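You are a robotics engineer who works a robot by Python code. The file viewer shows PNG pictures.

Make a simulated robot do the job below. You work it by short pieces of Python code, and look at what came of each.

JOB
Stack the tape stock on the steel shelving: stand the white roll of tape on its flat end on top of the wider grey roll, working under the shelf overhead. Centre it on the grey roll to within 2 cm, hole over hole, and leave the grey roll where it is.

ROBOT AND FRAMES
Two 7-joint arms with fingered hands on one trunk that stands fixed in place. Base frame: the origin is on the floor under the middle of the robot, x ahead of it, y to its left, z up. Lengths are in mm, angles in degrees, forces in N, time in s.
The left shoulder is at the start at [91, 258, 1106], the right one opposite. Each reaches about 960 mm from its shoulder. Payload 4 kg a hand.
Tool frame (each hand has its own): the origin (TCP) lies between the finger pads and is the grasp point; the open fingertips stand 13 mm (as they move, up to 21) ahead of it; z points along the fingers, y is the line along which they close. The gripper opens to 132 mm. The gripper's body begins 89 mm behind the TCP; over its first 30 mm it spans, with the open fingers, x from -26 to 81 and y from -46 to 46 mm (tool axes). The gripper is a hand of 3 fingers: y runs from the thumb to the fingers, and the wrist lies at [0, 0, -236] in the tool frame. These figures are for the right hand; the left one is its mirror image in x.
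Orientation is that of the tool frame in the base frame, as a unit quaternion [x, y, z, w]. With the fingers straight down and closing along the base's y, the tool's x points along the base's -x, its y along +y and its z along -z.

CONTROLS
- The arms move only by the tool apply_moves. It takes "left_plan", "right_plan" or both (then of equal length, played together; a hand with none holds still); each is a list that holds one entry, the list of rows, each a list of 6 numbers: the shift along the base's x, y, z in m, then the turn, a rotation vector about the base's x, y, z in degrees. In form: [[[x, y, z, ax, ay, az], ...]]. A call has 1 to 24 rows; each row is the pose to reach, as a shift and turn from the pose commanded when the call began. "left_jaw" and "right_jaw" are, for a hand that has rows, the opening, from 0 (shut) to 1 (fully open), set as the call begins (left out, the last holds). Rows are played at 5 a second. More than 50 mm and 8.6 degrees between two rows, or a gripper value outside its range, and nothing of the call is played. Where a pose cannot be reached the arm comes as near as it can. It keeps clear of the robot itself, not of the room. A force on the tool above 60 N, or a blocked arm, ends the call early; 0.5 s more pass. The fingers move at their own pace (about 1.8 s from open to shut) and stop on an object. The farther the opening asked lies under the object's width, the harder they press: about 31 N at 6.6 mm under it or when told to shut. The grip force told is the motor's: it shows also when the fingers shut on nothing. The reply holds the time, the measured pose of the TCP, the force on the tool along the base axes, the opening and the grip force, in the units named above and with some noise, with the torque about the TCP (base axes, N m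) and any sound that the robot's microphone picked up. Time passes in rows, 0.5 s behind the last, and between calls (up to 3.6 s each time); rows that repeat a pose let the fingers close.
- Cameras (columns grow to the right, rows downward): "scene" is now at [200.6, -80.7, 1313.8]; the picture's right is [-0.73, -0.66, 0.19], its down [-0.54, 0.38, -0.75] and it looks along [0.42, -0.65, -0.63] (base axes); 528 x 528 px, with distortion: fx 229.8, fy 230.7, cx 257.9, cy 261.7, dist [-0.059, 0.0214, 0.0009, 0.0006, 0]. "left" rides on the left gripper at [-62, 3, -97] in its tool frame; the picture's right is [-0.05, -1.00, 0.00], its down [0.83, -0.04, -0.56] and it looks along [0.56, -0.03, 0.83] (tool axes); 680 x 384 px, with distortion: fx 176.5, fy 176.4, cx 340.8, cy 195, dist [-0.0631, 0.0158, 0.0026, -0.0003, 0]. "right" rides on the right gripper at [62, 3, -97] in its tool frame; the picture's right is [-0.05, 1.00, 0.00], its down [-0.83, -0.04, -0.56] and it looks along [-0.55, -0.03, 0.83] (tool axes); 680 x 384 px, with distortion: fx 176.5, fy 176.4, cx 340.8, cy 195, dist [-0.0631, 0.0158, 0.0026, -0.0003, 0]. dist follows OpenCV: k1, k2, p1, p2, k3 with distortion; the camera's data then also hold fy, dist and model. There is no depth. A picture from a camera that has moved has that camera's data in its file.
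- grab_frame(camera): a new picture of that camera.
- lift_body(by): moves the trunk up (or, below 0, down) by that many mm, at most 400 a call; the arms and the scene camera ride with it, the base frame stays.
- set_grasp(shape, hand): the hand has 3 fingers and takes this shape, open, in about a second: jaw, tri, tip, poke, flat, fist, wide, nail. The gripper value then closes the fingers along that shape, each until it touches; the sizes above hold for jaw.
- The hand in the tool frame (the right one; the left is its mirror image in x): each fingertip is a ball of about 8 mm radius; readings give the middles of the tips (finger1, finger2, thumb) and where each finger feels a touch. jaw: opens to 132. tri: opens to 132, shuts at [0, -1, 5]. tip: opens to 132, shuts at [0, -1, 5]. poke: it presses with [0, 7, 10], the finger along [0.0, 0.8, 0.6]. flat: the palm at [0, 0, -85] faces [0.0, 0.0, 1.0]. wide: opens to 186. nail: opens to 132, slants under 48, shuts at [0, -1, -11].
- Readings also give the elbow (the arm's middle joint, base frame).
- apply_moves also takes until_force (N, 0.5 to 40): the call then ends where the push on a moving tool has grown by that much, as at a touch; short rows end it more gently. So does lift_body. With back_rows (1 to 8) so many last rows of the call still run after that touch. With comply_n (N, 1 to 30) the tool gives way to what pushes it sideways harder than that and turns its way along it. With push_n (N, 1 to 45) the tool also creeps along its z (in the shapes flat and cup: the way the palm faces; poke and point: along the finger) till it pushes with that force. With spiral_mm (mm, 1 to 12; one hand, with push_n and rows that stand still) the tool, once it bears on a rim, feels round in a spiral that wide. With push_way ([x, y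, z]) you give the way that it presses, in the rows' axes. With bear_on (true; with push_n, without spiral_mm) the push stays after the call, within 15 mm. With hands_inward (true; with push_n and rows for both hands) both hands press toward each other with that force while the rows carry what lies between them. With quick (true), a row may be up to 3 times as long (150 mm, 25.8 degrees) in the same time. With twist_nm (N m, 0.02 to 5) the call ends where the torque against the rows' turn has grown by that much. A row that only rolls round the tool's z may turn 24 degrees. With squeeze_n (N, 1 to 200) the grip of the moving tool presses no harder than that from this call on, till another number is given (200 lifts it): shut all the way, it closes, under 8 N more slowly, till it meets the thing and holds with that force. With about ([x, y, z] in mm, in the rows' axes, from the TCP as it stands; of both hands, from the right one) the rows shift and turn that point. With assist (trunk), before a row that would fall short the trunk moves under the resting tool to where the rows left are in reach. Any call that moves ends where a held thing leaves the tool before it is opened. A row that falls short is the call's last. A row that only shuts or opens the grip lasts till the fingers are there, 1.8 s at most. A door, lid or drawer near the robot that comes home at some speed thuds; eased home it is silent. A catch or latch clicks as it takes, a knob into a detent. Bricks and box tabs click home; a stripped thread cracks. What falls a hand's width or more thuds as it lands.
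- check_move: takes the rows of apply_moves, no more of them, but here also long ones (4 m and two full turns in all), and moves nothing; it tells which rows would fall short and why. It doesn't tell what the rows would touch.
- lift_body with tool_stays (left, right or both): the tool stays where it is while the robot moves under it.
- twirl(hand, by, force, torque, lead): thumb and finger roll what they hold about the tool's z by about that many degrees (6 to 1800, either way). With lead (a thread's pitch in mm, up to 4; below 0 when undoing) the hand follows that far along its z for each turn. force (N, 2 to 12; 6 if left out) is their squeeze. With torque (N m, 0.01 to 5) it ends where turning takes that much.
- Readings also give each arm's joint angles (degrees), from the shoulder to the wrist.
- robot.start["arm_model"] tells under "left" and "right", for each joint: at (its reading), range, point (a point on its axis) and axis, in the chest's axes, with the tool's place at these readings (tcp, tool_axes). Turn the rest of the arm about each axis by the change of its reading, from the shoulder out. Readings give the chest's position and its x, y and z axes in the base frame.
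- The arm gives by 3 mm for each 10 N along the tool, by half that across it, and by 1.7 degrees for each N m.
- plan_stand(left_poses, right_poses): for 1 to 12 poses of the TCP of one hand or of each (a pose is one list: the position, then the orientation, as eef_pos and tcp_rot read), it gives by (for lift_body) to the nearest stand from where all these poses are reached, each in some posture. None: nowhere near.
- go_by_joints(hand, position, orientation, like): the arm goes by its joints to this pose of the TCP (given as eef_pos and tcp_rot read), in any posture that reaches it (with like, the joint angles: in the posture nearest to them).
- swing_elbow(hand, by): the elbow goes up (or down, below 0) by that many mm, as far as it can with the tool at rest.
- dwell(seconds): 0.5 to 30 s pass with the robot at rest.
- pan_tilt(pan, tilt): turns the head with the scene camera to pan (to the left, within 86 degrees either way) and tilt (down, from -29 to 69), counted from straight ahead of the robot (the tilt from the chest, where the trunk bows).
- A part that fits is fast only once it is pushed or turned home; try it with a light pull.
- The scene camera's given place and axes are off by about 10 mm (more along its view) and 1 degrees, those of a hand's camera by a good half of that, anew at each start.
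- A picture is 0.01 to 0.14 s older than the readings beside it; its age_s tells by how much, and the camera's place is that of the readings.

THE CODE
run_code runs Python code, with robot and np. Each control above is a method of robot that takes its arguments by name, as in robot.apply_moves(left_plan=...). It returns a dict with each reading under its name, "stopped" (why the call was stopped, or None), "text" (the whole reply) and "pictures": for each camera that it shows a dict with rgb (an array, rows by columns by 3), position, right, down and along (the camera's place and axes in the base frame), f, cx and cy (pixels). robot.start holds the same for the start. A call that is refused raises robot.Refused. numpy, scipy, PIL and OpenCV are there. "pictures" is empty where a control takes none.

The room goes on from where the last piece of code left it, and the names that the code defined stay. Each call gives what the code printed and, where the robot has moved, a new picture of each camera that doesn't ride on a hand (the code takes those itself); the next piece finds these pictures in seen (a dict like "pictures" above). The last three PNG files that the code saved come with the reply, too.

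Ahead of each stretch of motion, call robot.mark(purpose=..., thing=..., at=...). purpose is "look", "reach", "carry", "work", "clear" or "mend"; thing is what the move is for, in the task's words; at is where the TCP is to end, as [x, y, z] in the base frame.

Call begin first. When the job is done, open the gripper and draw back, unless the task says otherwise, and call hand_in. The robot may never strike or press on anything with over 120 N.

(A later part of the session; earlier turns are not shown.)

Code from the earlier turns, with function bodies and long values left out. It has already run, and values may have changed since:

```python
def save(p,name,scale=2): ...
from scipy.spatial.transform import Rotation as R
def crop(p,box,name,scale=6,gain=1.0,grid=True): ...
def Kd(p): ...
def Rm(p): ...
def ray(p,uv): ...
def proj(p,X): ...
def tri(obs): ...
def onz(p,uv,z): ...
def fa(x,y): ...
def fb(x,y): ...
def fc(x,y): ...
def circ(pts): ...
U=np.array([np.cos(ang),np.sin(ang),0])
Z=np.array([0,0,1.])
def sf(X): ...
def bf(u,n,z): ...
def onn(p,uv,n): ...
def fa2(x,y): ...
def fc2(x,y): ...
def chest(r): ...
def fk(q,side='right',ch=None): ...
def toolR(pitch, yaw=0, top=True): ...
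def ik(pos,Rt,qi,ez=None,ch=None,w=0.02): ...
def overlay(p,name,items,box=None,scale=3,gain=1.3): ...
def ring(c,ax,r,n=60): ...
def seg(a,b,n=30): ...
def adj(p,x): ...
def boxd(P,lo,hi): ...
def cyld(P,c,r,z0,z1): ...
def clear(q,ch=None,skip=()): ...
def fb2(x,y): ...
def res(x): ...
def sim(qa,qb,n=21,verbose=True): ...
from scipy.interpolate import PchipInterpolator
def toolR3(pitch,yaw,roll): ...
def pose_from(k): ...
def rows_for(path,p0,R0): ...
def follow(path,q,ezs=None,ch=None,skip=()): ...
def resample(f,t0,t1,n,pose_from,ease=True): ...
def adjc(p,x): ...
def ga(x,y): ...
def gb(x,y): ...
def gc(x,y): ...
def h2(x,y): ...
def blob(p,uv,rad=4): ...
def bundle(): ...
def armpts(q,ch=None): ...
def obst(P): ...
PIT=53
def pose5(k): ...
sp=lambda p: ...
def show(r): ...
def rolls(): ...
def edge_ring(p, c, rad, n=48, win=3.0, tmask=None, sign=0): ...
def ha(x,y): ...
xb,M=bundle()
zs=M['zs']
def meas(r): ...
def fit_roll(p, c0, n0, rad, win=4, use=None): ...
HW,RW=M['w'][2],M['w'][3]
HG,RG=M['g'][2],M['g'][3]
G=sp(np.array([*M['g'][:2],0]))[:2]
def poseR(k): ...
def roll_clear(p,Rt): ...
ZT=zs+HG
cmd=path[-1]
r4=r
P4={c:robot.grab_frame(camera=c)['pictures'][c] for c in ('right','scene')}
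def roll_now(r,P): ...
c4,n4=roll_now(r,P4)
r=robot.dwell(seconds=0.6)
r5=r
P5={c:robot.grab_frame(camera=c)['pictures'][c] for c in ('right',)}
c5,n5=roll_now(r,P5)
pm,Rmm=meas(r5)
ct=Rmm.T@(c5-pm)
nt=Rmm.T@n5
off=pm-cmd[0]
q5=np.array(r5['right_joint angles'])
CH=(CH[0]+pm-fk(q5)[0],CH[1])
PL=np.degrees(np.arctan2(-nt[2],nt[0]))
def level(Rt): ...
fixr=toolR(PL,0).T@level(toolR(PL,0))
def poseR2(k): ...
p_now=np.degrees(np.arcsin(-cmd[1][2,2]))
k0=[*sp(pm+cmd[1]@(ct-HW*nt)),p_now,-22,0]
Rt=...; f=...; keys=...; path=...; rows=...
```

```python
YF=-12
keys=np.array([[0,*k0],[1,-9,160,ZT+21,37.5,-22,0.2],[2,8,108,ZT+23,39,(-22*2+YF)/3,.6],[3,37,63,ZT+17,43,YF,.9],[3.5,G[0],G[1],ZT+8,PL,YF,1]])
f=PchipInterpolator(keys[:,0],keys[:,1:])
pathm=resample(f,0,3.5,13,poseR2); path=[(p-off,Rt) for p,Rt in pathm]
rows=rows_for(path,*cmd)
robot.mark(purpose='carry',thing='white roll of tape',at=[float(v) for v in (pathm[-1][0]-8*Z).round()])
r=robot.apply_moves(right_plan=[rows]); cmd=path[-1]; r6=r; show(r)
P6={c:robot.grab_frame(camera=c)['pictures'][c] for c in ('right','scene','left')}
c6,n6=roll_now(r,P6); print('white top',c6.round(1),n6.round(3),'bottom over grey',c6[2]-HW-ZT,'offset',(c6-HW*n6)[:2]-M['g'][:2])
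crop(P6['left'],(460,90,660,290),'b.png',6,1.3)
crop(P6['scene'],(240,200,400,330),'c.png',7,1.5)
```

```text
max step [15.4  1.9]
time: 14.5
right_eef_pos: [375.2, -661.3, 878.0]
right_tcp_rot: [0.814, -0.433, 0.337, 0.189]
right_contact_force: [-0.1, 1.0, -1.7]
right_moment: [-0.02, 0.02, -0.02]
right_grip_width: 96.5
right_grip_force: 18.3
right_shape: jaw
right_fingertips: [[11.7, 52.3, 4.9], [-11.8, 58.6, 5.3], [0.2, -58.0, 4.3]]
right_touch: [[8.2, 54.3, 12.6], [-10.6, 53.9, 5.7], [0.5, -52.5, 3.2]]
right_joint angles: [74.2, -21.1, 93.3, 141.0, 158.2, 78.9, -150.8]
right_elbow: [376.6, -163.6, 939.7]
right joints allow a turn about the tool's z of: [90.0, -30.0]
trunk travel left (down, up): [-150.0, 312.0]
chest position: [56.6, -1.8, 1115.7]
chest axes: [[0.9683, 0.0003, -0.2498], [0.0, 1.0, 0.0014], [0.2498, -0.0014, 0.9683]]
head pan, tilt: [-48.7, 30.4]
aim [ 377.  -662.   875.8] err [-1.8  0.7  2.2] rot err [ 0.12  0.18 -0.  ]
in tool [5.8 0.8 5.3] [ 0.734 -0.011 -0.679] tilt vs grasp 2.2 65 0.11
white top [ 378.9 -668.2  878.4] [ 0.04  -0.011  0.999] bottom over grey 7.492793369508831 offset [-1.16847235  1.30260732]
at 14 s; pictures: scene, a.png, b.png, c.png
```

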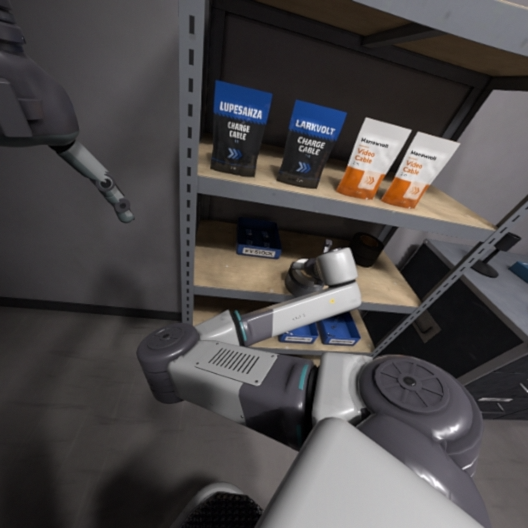

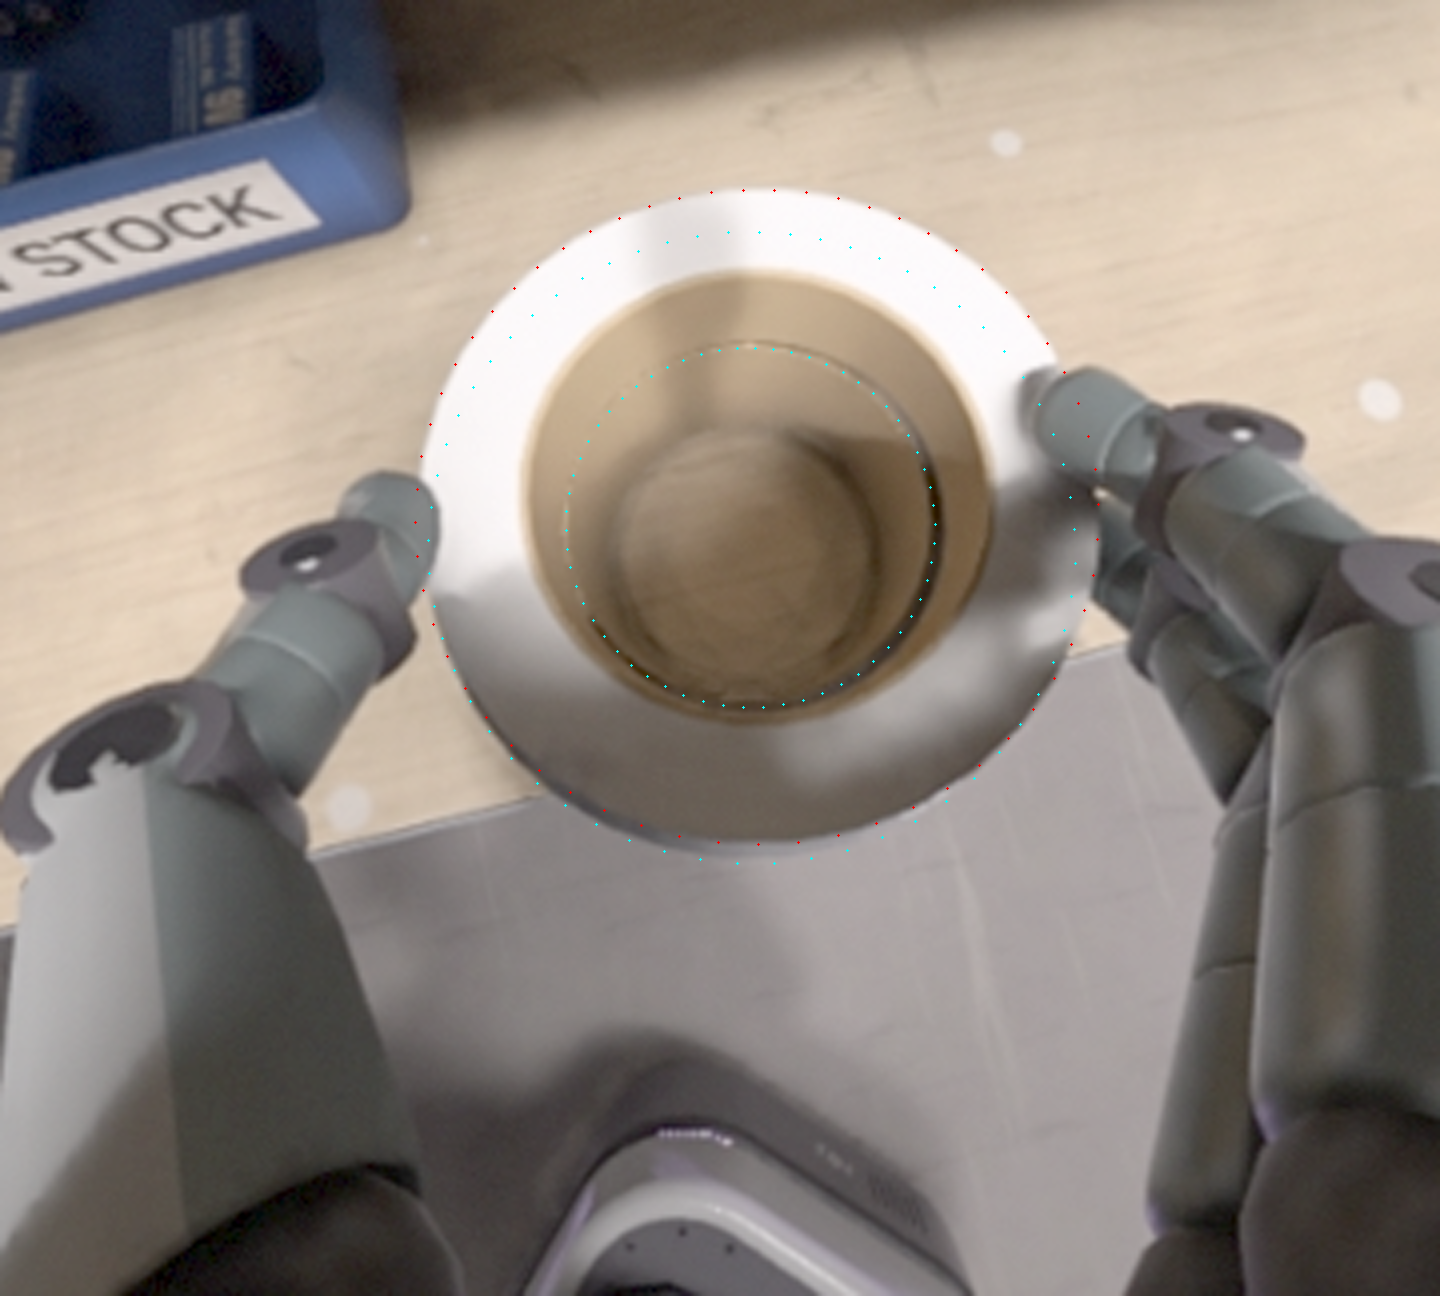

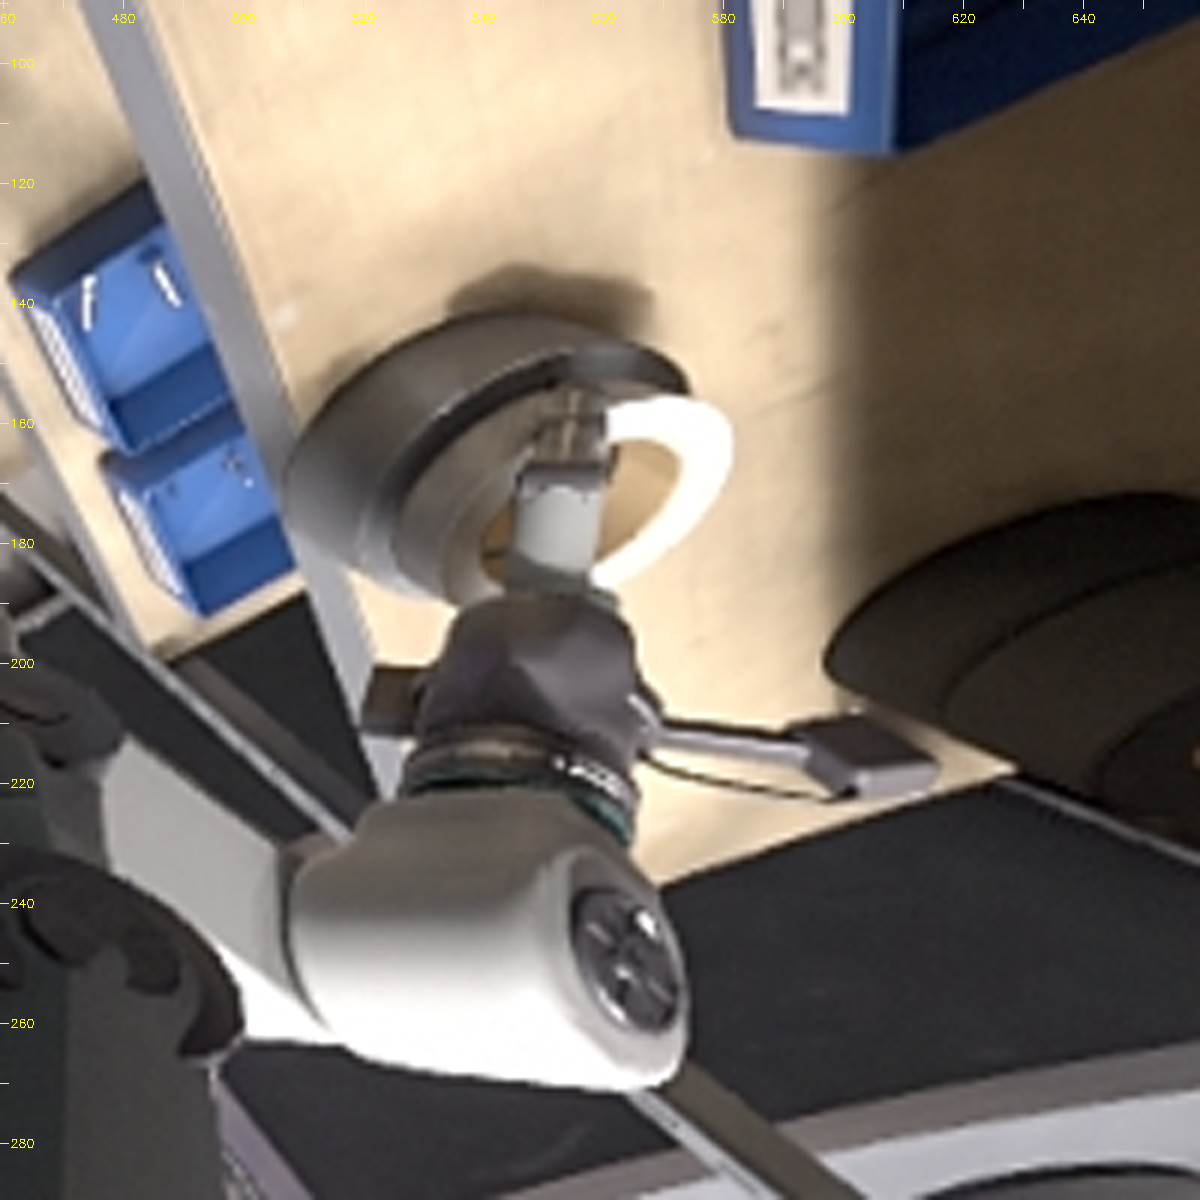

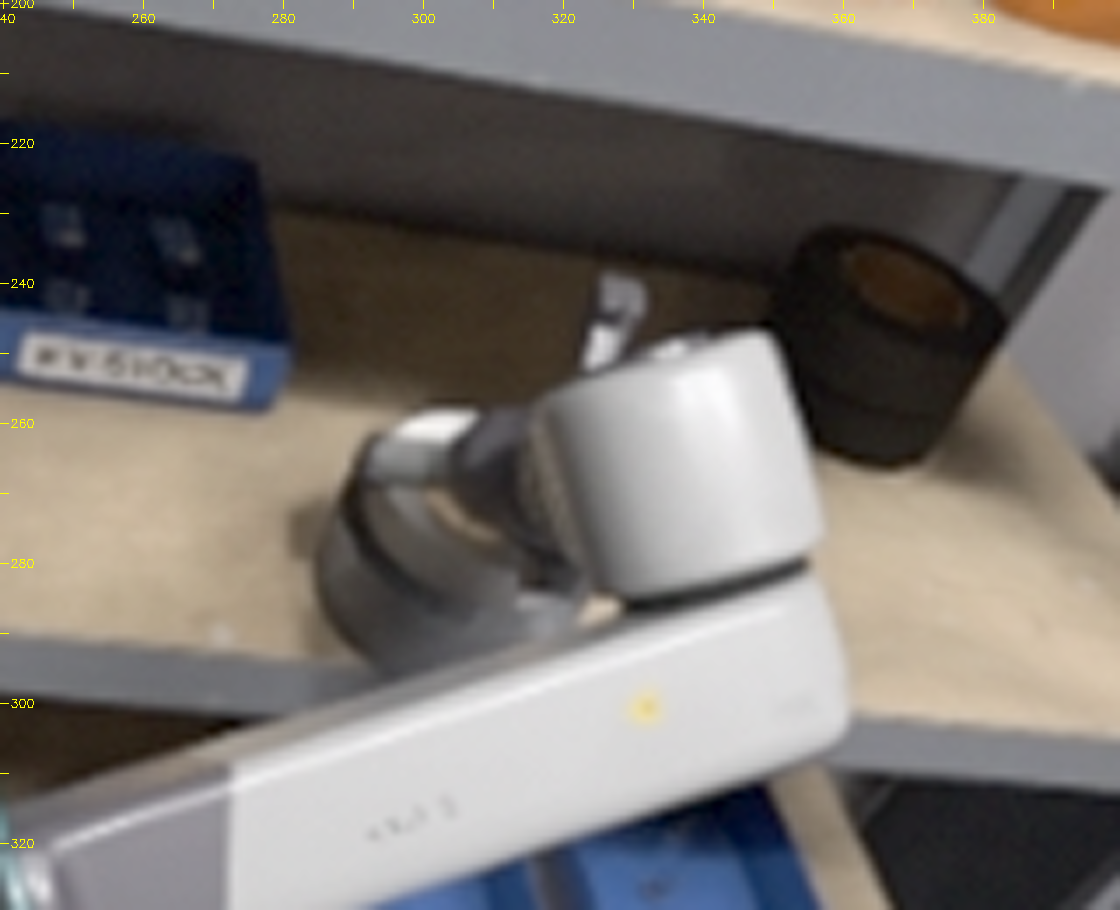

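```python
path=[(cmd[0]+np.array([0.8,-0.8,-d]),cmd[1]) for d in (3,6,8,10,11.5)]
rows=rows_for(path,*cmd)
robot.mark(purpose='carry',thing='white roll of tape',at=[376,-662,870])
r=robot.apply_moves(right_plan=[rows],until_force=3.0); r7=r; print(r['stopped']); cmd=path[-1]; show(r)
P7={c:robot.grab_frame(camera=c)['pictures'][c] for c in ('right','left')}
c7,n7=roll_now(r,P7); print('white top',c7.round(1),n7.round(3),'bottom over grey',c7[2]-HW-ZT,'offset',(c7-HW*n7)[:2]-M['g'][:2])
crop(P7['left'],(480,110,620,230),'b.png',8,1.3)
```

```text
max step [3.2 0. ]
stopped in row 5 (right hand): the force on the tool changed by as much as was asked; the commanded pose now lies on the row's line, as far along as the tool got
time: 15.9
right_eef_pos: [376.4, -661.9, 871.6]
right_tcp_rot: [0.814, -0.432, 0.337, 0.189]
right_contact_force: [0.9, 0.2, 0.3]
right_moment: [-0.03, -0.03, 0.01]
right_grip_width: 96.7
right_grip_force: 18.1
right_shape: jaw
right_fingertips: [[11.7, 52.3, 4.9], [-11.8, 58.6, 5.3], [0.2, -58.0, 4.3]]
right_touch: [[8.8, 53.7, 11.8], [-11.1, 54.3, 4.5], [0.4, -52.3, 3.0]]
right_joint angles: [73.5, -21.2, 93.9, 140.2, 159.3, 78.2, -150.6]
right_elbow: [371.7, -164.7, 939.5]
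right joints allow a turn about the tool's z of: [90.0, -30.0]
trunk travel left (down, up): [-150.0, 311.0]
chest position: [56.6, -1.5, 1115.8]
chest axes: [[0.9683, 0.0002, -0.2498], [0.0001, 1.0, 0.0012], [0.2498, -0.0011, 0.9683]]
head pan, tilt: [-48.7, 30.4]
stopped in row 5 (right hand): the force on the tool changed by as much as was asked; the commanded pose now lies on the row's line, as far along as the tool got
aim [ 377.8 -662.8  864.3] err [-1.4  0.9  7.3] rot err [0.08 0.2  0.09]
in tool [5.5 0.9 5.3] [ 0.72   0.003 -0.694] tilt vs grasp 0.8 64 0.11
white top [ 380.  -668.8  871.8] [ 0.017 -0.     1.   ] bottom over grey 0.906432953982744 offset [0.42701541 0.51870998]
at 16 s; pictures: scene, a.png, b.png
```

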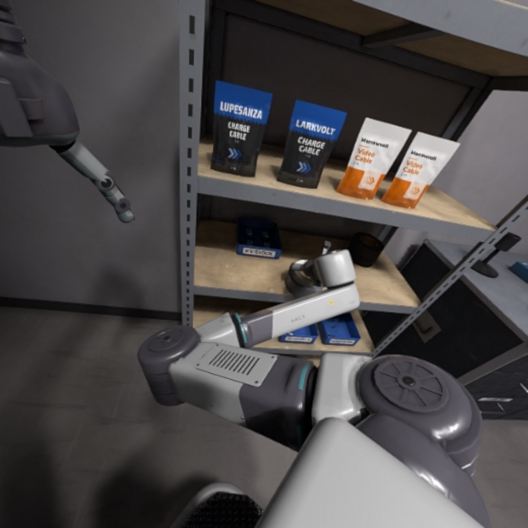

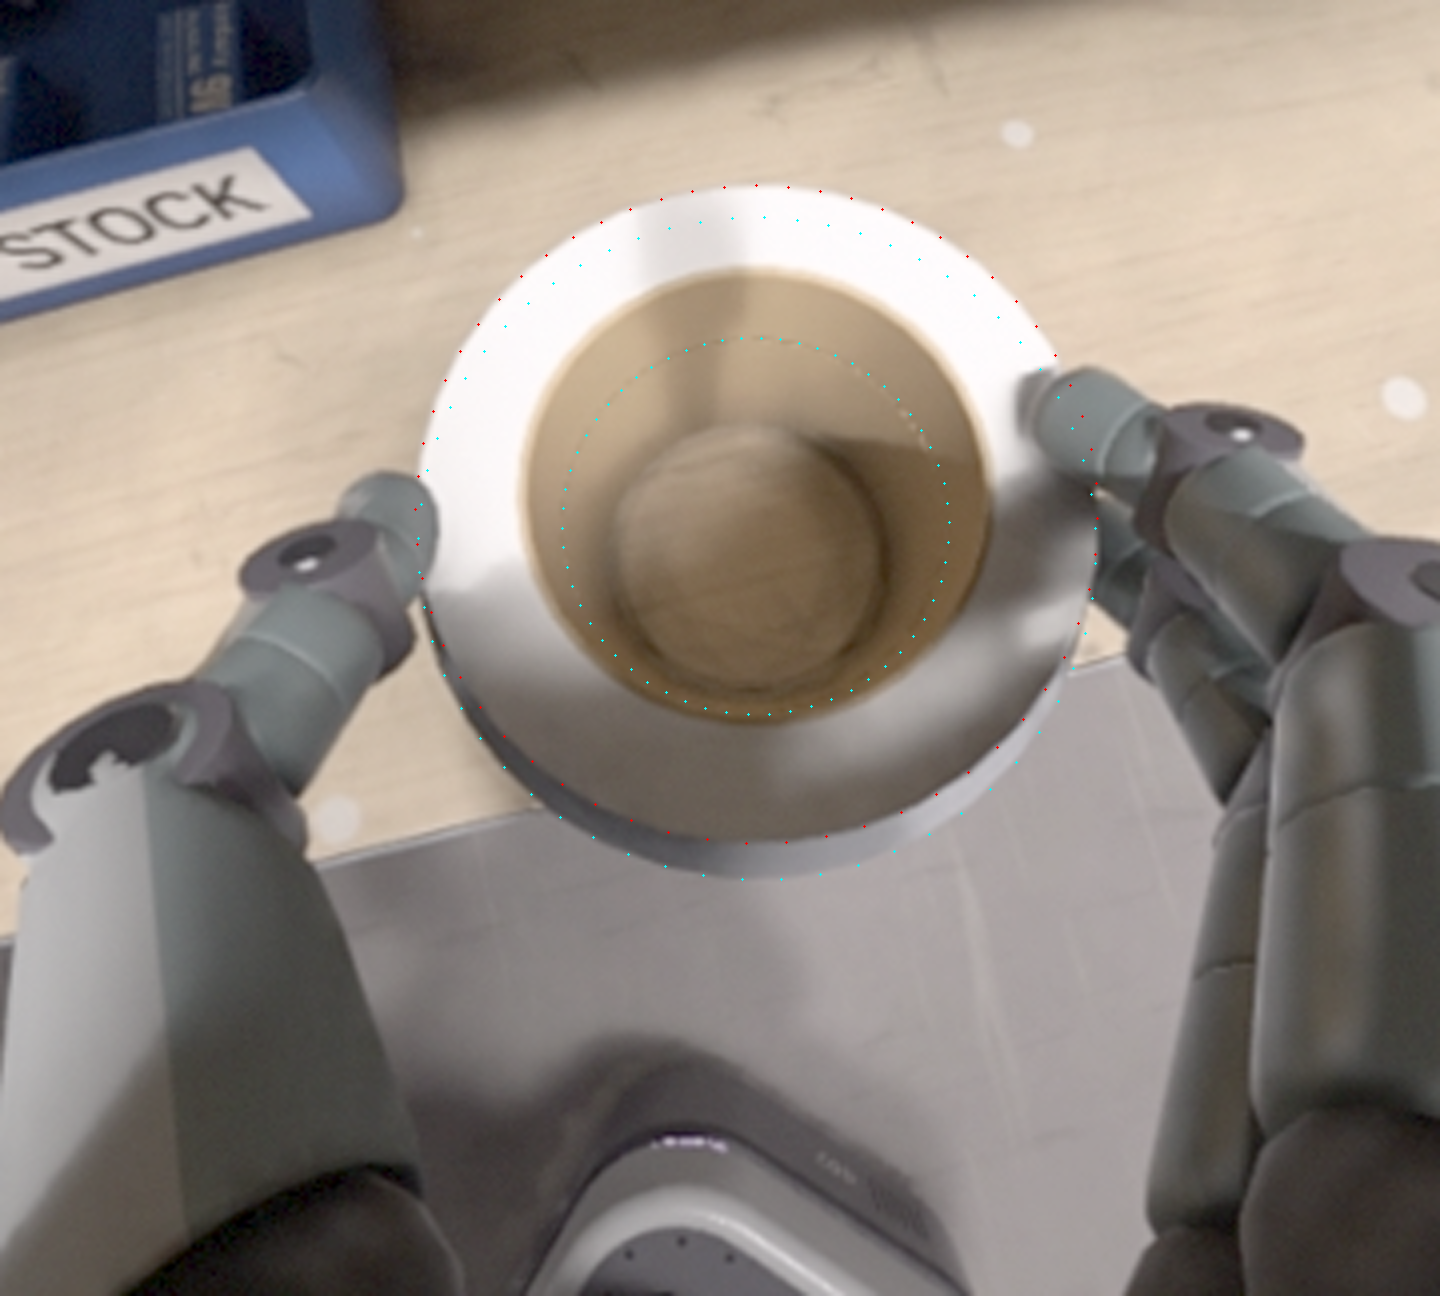

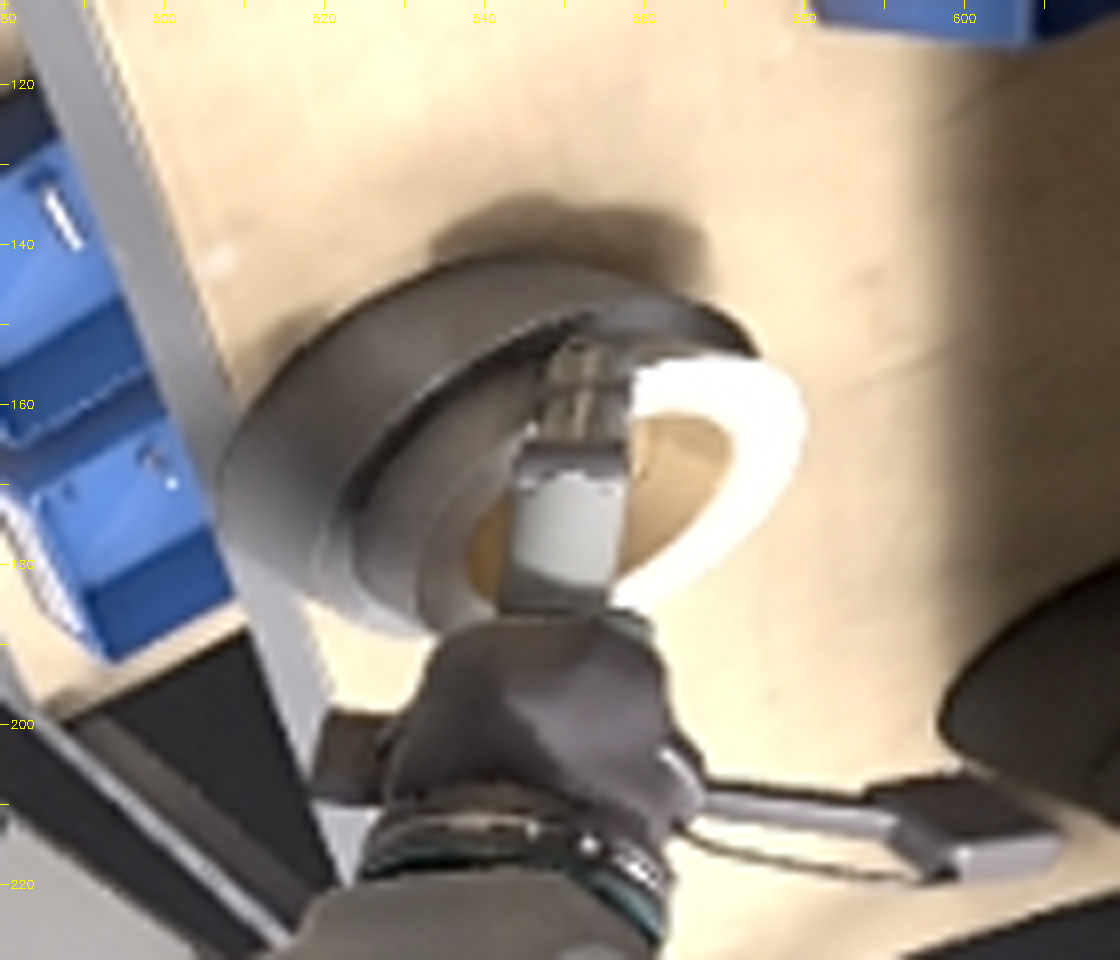

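```python
pm,Rmm=meas(r7); cmd=(pm-np.array([-1.6,0.8,2.2]),cmd[1]); off=pm-cmd[0]
q7=np.array(r7['right_joint angles']); CH=chest(r7); CH=(CH[0]+pm-fk(q7)[0],CH[1])
def obst(P):
    return {'upper':boxd(P,[-440,-3,1103],[445,400,1150]),'shelf':boxd(P,[-440,-3,755],[445,400,zs]),
     'grey':cyld(P,G,RG,zs,ZT),'white':cyld(P,G,RW,ZT,ZT+HW),'bin':boxd(P,[115,176,zs],[285,395,850]),'bags':boxd(P,[-400,20,1145],[400,400,1350])}
s0=sp(pm)
def pose6(k):
    Rt=toolR(k[3],k[4])@(toolR(PL,YF).T@cmd[1]); return bf(*k[:3]),Rt
keys=np.array([[0,*s0,PL,YF],[1,s0[0]-1,s0[1]-4,s0[2]+30,47,-12],[2,s0[0]-40,s0[1]-22,s0[2]+60,51,-15],[3,-100,-20,948,54,-20]])
f=PchipInterpolator(keys[:,0],keys[:,1:])
pathm=resample(f,0,3,9,pose6)
follow(pathm,q7,[960]*9)
path=[(p-off,Rt) for p,Rt in pathm]
rows=rows_for(path,*cmd)
print(robot.check_move(right_plan=[rows])['text'])
```

```text
1 [ 47.5  44.6 885.6] [  79.  -21.   94.  141.  154.   78. -153.] 0.0 elb [ 391. -167.  960.] {'shelf': (66, 'fing'), 'grey': (20, 'fing'), 'white': (11, 'fing')}
2 [ 43.8  39.5 908.5] [  79.  -18.   88.  142.  148.   84. -152.] 0.0 elb [ 395. -182.  960.] {'upper': (50, 'hand'), 'grey': (44, 'fing'), 'white': (28, 'fing')}
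3 [ 26.1  31.5 922.9] [  79.  -14.   86.  143.  143.   89. -151.] 0.0 elb [ 400. -206.  960.] {'upper': (35, 'hand'), 'grey': (63, 'fing'), 'white': (39, 'fing')}
4 [  4.9  22.3 932.6] [  79.  -10.   84.  143.  141.   93. -152.] 0.0 elb [ 403. -230.  960.] {'upper': (25, 'hand'), 'white': (48, 'fing'), 'bags': (68, 'hand')}
5 [-18.9  12.4 938.4] [  79.   -6.   84.  142.  140.   96. -154.] 0.0 elb [ 405. -256.  960.] {'upper': (19, 'hand'), 'white': (54, 'fing'), 'bags': (63, 'hand')}
6 [-43.6   2.4 942.4] [  79.   -1.   85.  142.  139.   99. -156.] 0.0 elb [ 404. -283.  960.] {'upper': (15, 'hand'), 'white': (58, 'fing'), 'bags': (61, 'hand')}
7 [-68.6  -7.5 945.4] [  79.    3.   86.  141.  139.  101. -157.] 0.0 elb [ 400. -309.  960.] {'upper': (13, 'hand'), 'white': (61, 'fing'), 'bags': (61, 'hand')}
8 [-88.7 -15.5 947.2] [  78.    7.   87.  141.  139.  103. -159.] 0.0 elb [ 396. -331.  960.] {'upper': (14, 'hand'), 'white': (66, 'fing'), 'bags': (62, 'hand')}
9 [-100.  -20.  948.] [  78.    9.   87.  140.  139.  104. -160.] 0.0 elb [ 393. -342.  960.] {'upper': (15, 'hand'), 'bags': (63, 'hand')}
max step [27.1  2.4]
every row is in reach
right fingertips at the last pose, as now bent (base frame): [[185.0, -757.0, 951.0], [170.0, -742.0, 938.0], [280.0, -700.0, 943.0]]
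at 16 s; pictures: scene
```

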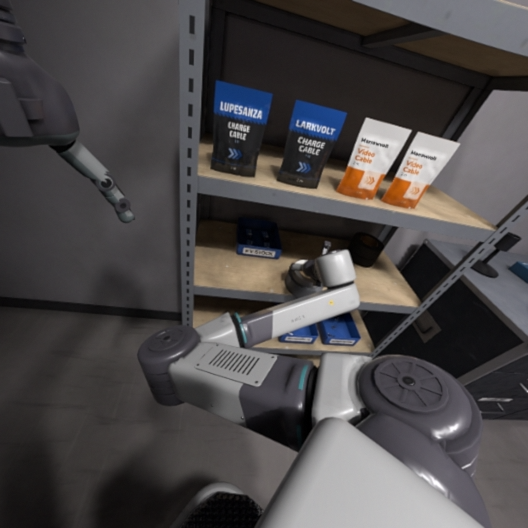

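```python
keys=np.array([[0,*s0,PL,YF],[1,s0[0]-1,s0[1]-3,s0[2]+30,47,-12],[2,s0[0]-45,s0[1]-20,s0[2]+52,50,-15],[3,-135,-30,932,52,-20]])
f=PchipInterpolator(keys[:,0],keys[:,1:])
pathm=resample(f,0,3,10,pose6)
follow(pathm,q7,[960]*10)
path=[(p-off,Rt) for p,Rt in pathm]
rows=rows_for(path,*cmd)
c=robot.check_move(right_plan=[rows]); assert 'every row is in reach' in c['text'],c['text']
robot.mark(purpose='clear',thing='white roll of tape',at=[float(v) for v in pathm[-1][0].round()])
r=robot.apply_moves(right_plan=[[[0,0,0,0,0,0]]],right_jaw=1.0); print(r['time'],r['right_grip_width'],r.get('right_touch'),r['right_contact_force'],r['stopped'])
if r['right_grip_width']>124 and not r.get('right_touch'):
    r=robot.apply_moves(right_plan=[rows]); cmd=path[-1]
show(r); r8=r
P8={c:robot.grab_frame(camera=c)['pictures'][c] for c in ('right','scene','left')}
save(P8['right'],'a.png'); crop(P8['left'],(480,110,620,230),'b.png',8,1.3); crop(P8['scene'],(240,200,400,330),'c.png',7,1.5)
```

```text
1 [ 47.6  45.  885.5] [  79.  -21.   94.  141.  154.   78. -153.] 0.0 elb [ 391. -168.  960.] {'shelf': (66, 'fing'), 'grey': (20, 'fing'), 'white': (11, 'fing')}
2 [ 42.8  40.5 908. ] [  79.  -18.   88.  142.  148.   84. -152.] 0.0 elb [ 396. -184.  960.] {'upper': (51, 'hand'), 'grey': (43, 'fing'), 'white': (28, 'fing')}
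3 [ 21.6  32.7 918.8] [  79.  -14.   87.  142.  145.   88. -152.] 0.0 elb [ 400. -207.  960.] {'upper': (39, 'hand'), 'grey': (59, 'fing'), 'white': (35, 'fing')}
4 [ -2.1  23.7 924.4] [  79.  -10.   87.  142.  143.   91. -153.] 0.0 elb [ 403. -231.  960.] {'upper': (33, 'hand'), 'grey': (64, 'fing'), 'white': (40, 'fing')}
5 [-27.1  13.7 927.3] [  79.   -6.   88.  142.  143.   94. -155.] 0.0 elb [ 405. -256.  960.] {'upper': (31, 'hand'), 'grey': (67, 'fing'), 'white': (43, 'fing')}
6 [-52.3   3.5 929.2] [  79.   -1.   89.  142.  143.   96. -158.] 0.0 elb [ 404. -282.  960.] {'upper': (29, 'hand'), 'grey': (69, 'fing'), 'white': (45, 'fing')}
7 [-77.7  -6.8 930.5] [  79.    3.   91.  141.  144.   98. -160.] 0.0 elb [ 401. -308.  960.] {'upper': (29, 'hand'), 'white': (47, 'fing')}
8 [-103.2  -17.1  931.4] [  79.    8.   92.  140.  144.  100. -162.] 0.0 elb [ 395. -334.  960.] {'upper': (31, 'hand'), 'white': (57, 'fing')}
9 [-123.5  -25.3  931.9] [  79.   11.   93.  139.  144.  102. -164.] 0.0 elb [ 389. -355.  960.] {'upper': (34, 'hand')}
10 [-135.  -30.  932.] [  78.   13.   94.  138.  144.  102. -164.] 0.0 elb [ 385. -366.  960.] {'upper': (37, 'hand')}
max step [27.5  2.3]
17.5 131.8 None [-0.6, 0.2, -0.6] None
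time: 20.0
right_eef_pos: [195.7, -740.9, 932.4]
right_tcp_rot: [0.802, -0.501, 0.273, 0.177]
right_contact_force: [-0.7, -0.4, -0.1]
right_moment: [0.01, -0.02, 0.02]
right_grip_width: 131.8
right_grip_force: 0.0
right_shape: jaw
right_fingertips: [[11.6, 75.0, 5.2], [-12.2, 74.3, 4.3], [0.9, -75.1, 4.8]]
right_joint angles: [78.1, 13.3, 94.2, 138.4, 145.1, 102.9, -164.4]
right_elbow: [380.7, -368.0, 963.3]
right joints allow a turn about the tool's z of: [360.0, -30.0]
trunk travel left (down, up): [-150.0, 311.0]
chest position: [56.9, -1.7, 1115.4]
chest axes: [[0.9685, 0.0005, -0.249], [-0.0001, 1.0, 0.002], [0.249, -0.0019, 0.9685]]
head pan, tilt: [-48.7, 30.4]
aim [ 196.1 -740.4  929.8] err [-0.4 -0.5  2.6] rot err [ 0.12 -0.19  0.1 ]
at 20 s; pictures: scene, a.png, b.png, c.png
```

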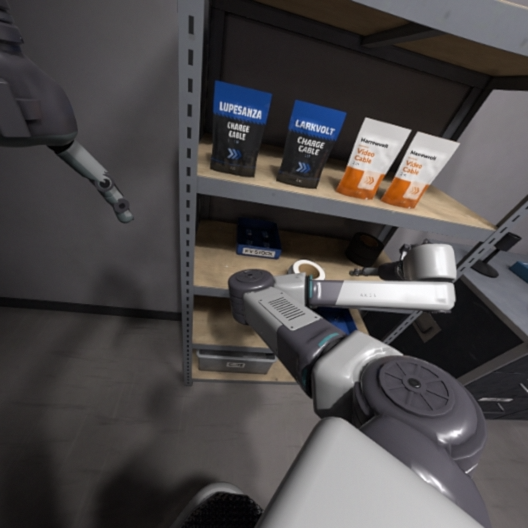

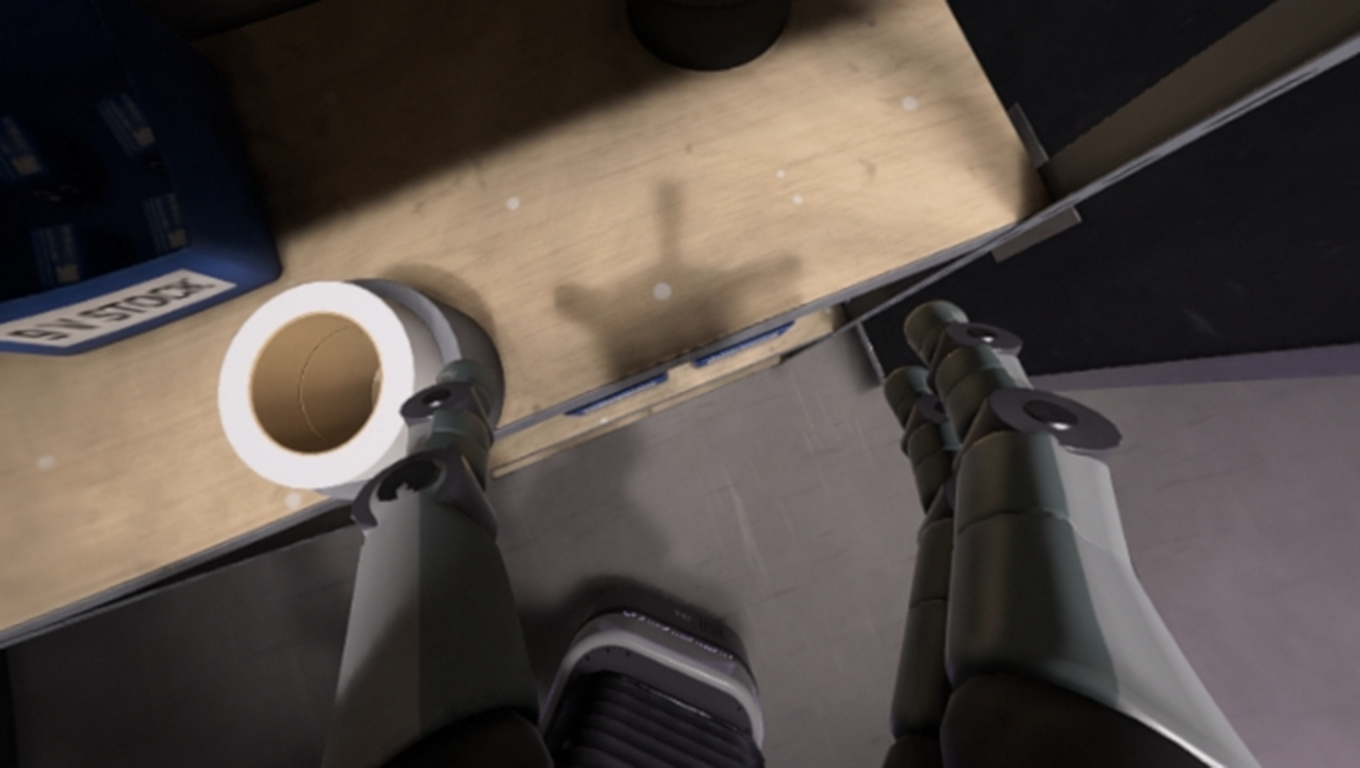

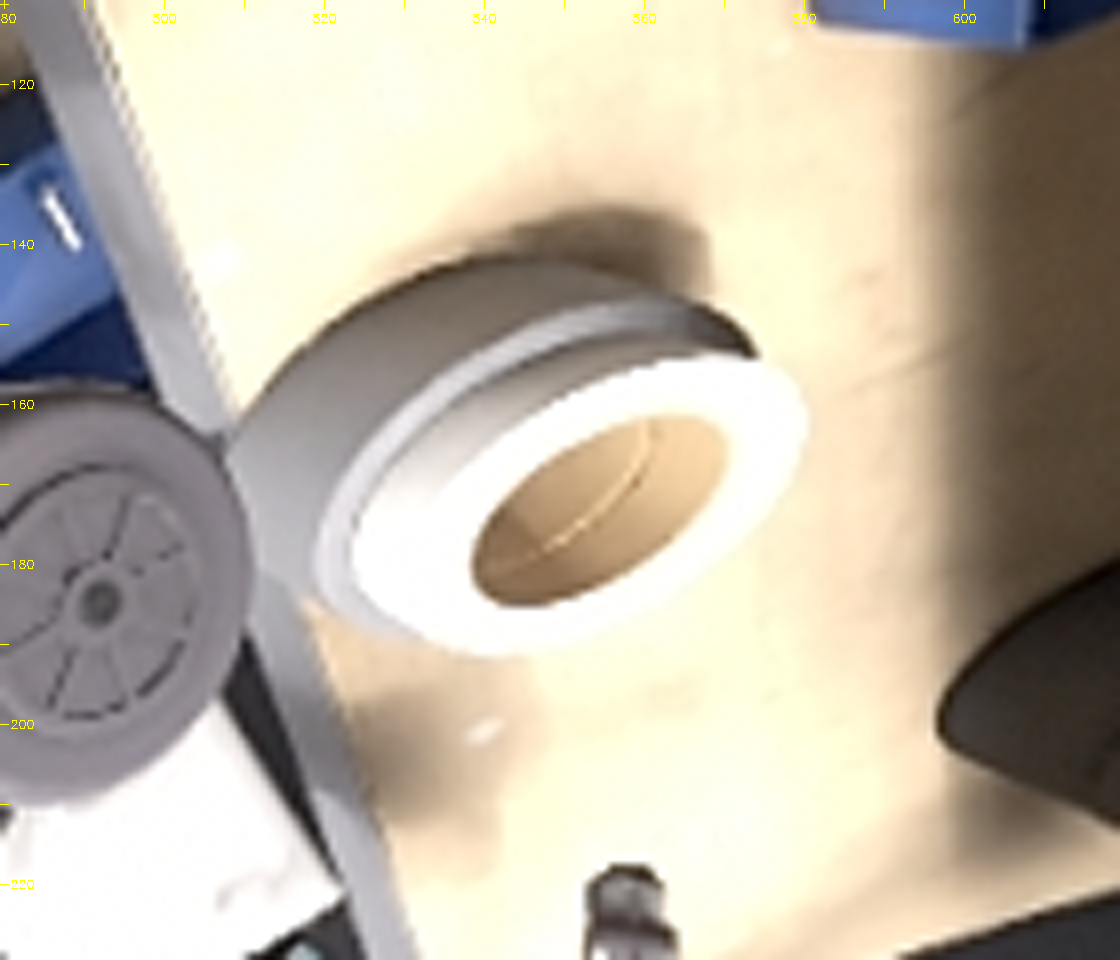

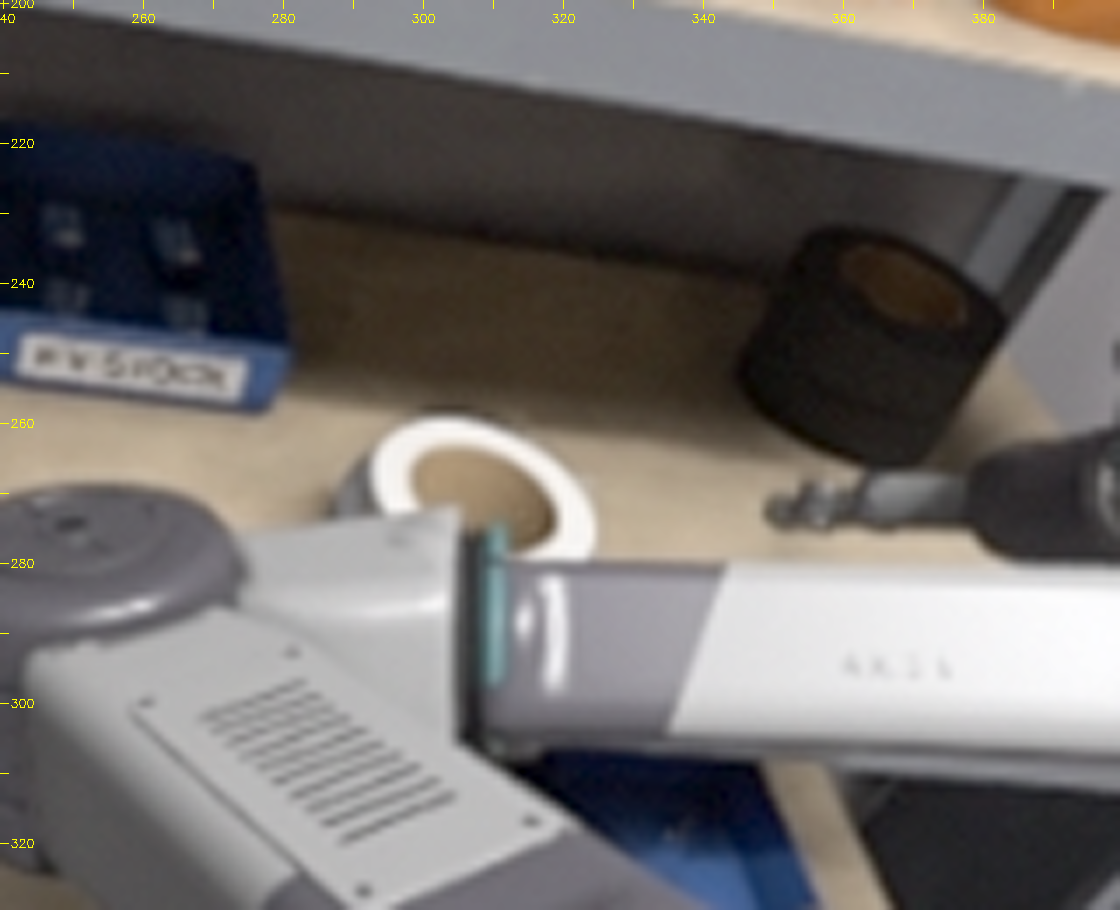

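```python
pc=adjc(P8['right'],xb[6:12]); lc=adjc(P8['left'],xb[:6])
c8,n8,k,e=fit_roll(pc,np.array([*M['g'][:2],ZT+HW]),Z,RW,5); print('white top',c8.round(1),n8.round(3),k,round(e,2),'offset from grey',(c8[:2]-M['g'][:2]).round(1))
items=[(ring([*M['g'][:2],ZT],Z,RG),(0,255,255)),(ring([*M['g'][:2],ZT+HW],Z,RW),(255,0,0)),(ring([*M['g'][:2],ZT],Z,37.3),(0,160,0))]
overlay(pc,'a.png',items,(90,120,280,270),6,1.2); overlay(lc,'b.png',items,(490,120,610,210),9,1.0)
```

```text
white top [ 378.  -668.8  873.6] [-0.002 -0.009  1.   ] 65 0.11 offset from grey [-1.1  0.5]
at 20 s; pictures: a.png, b.png
```

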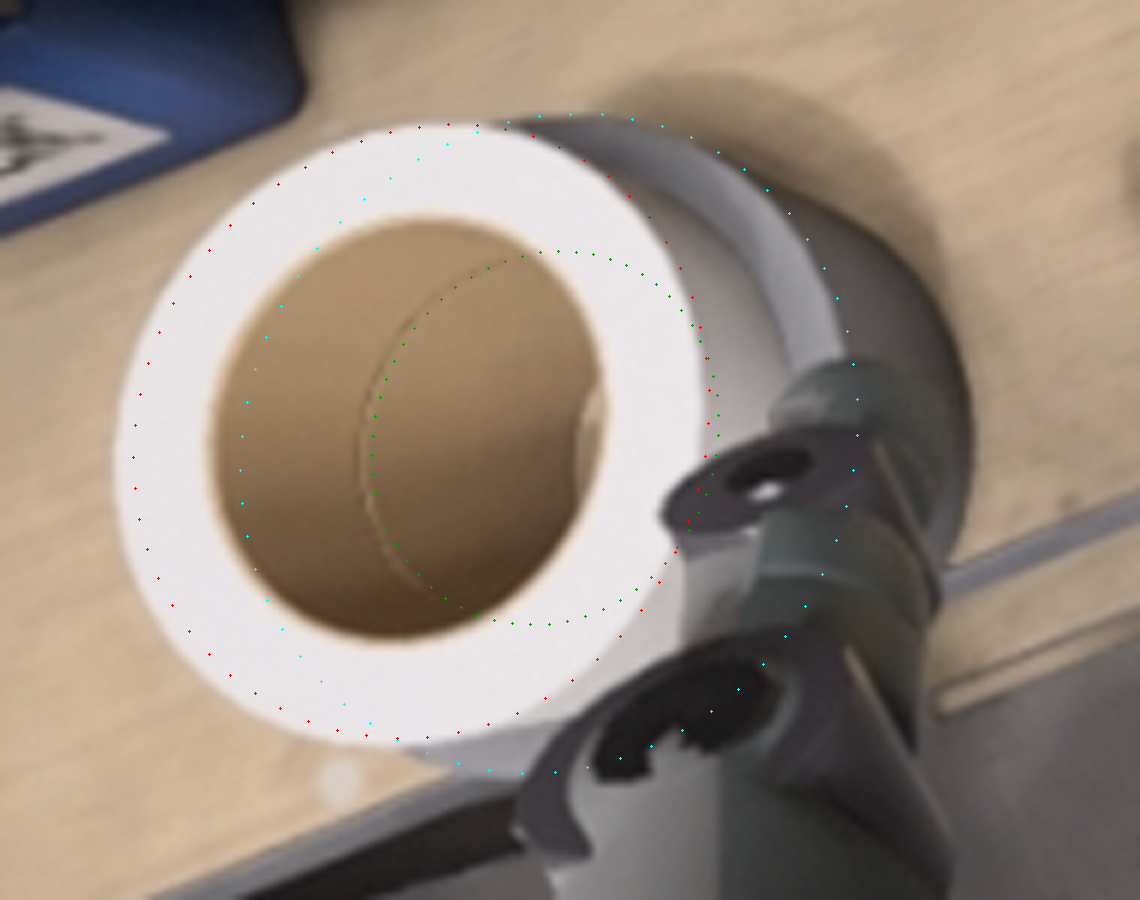

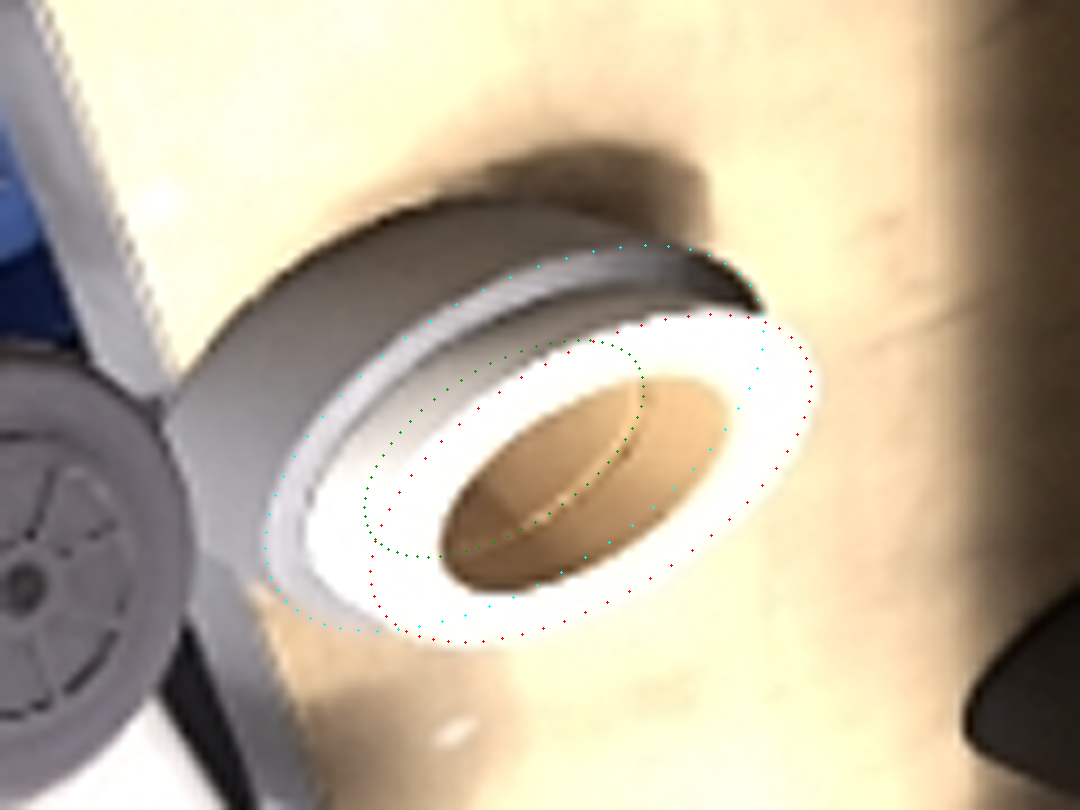

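Request:
hand_in()

```text
Handed in.
```

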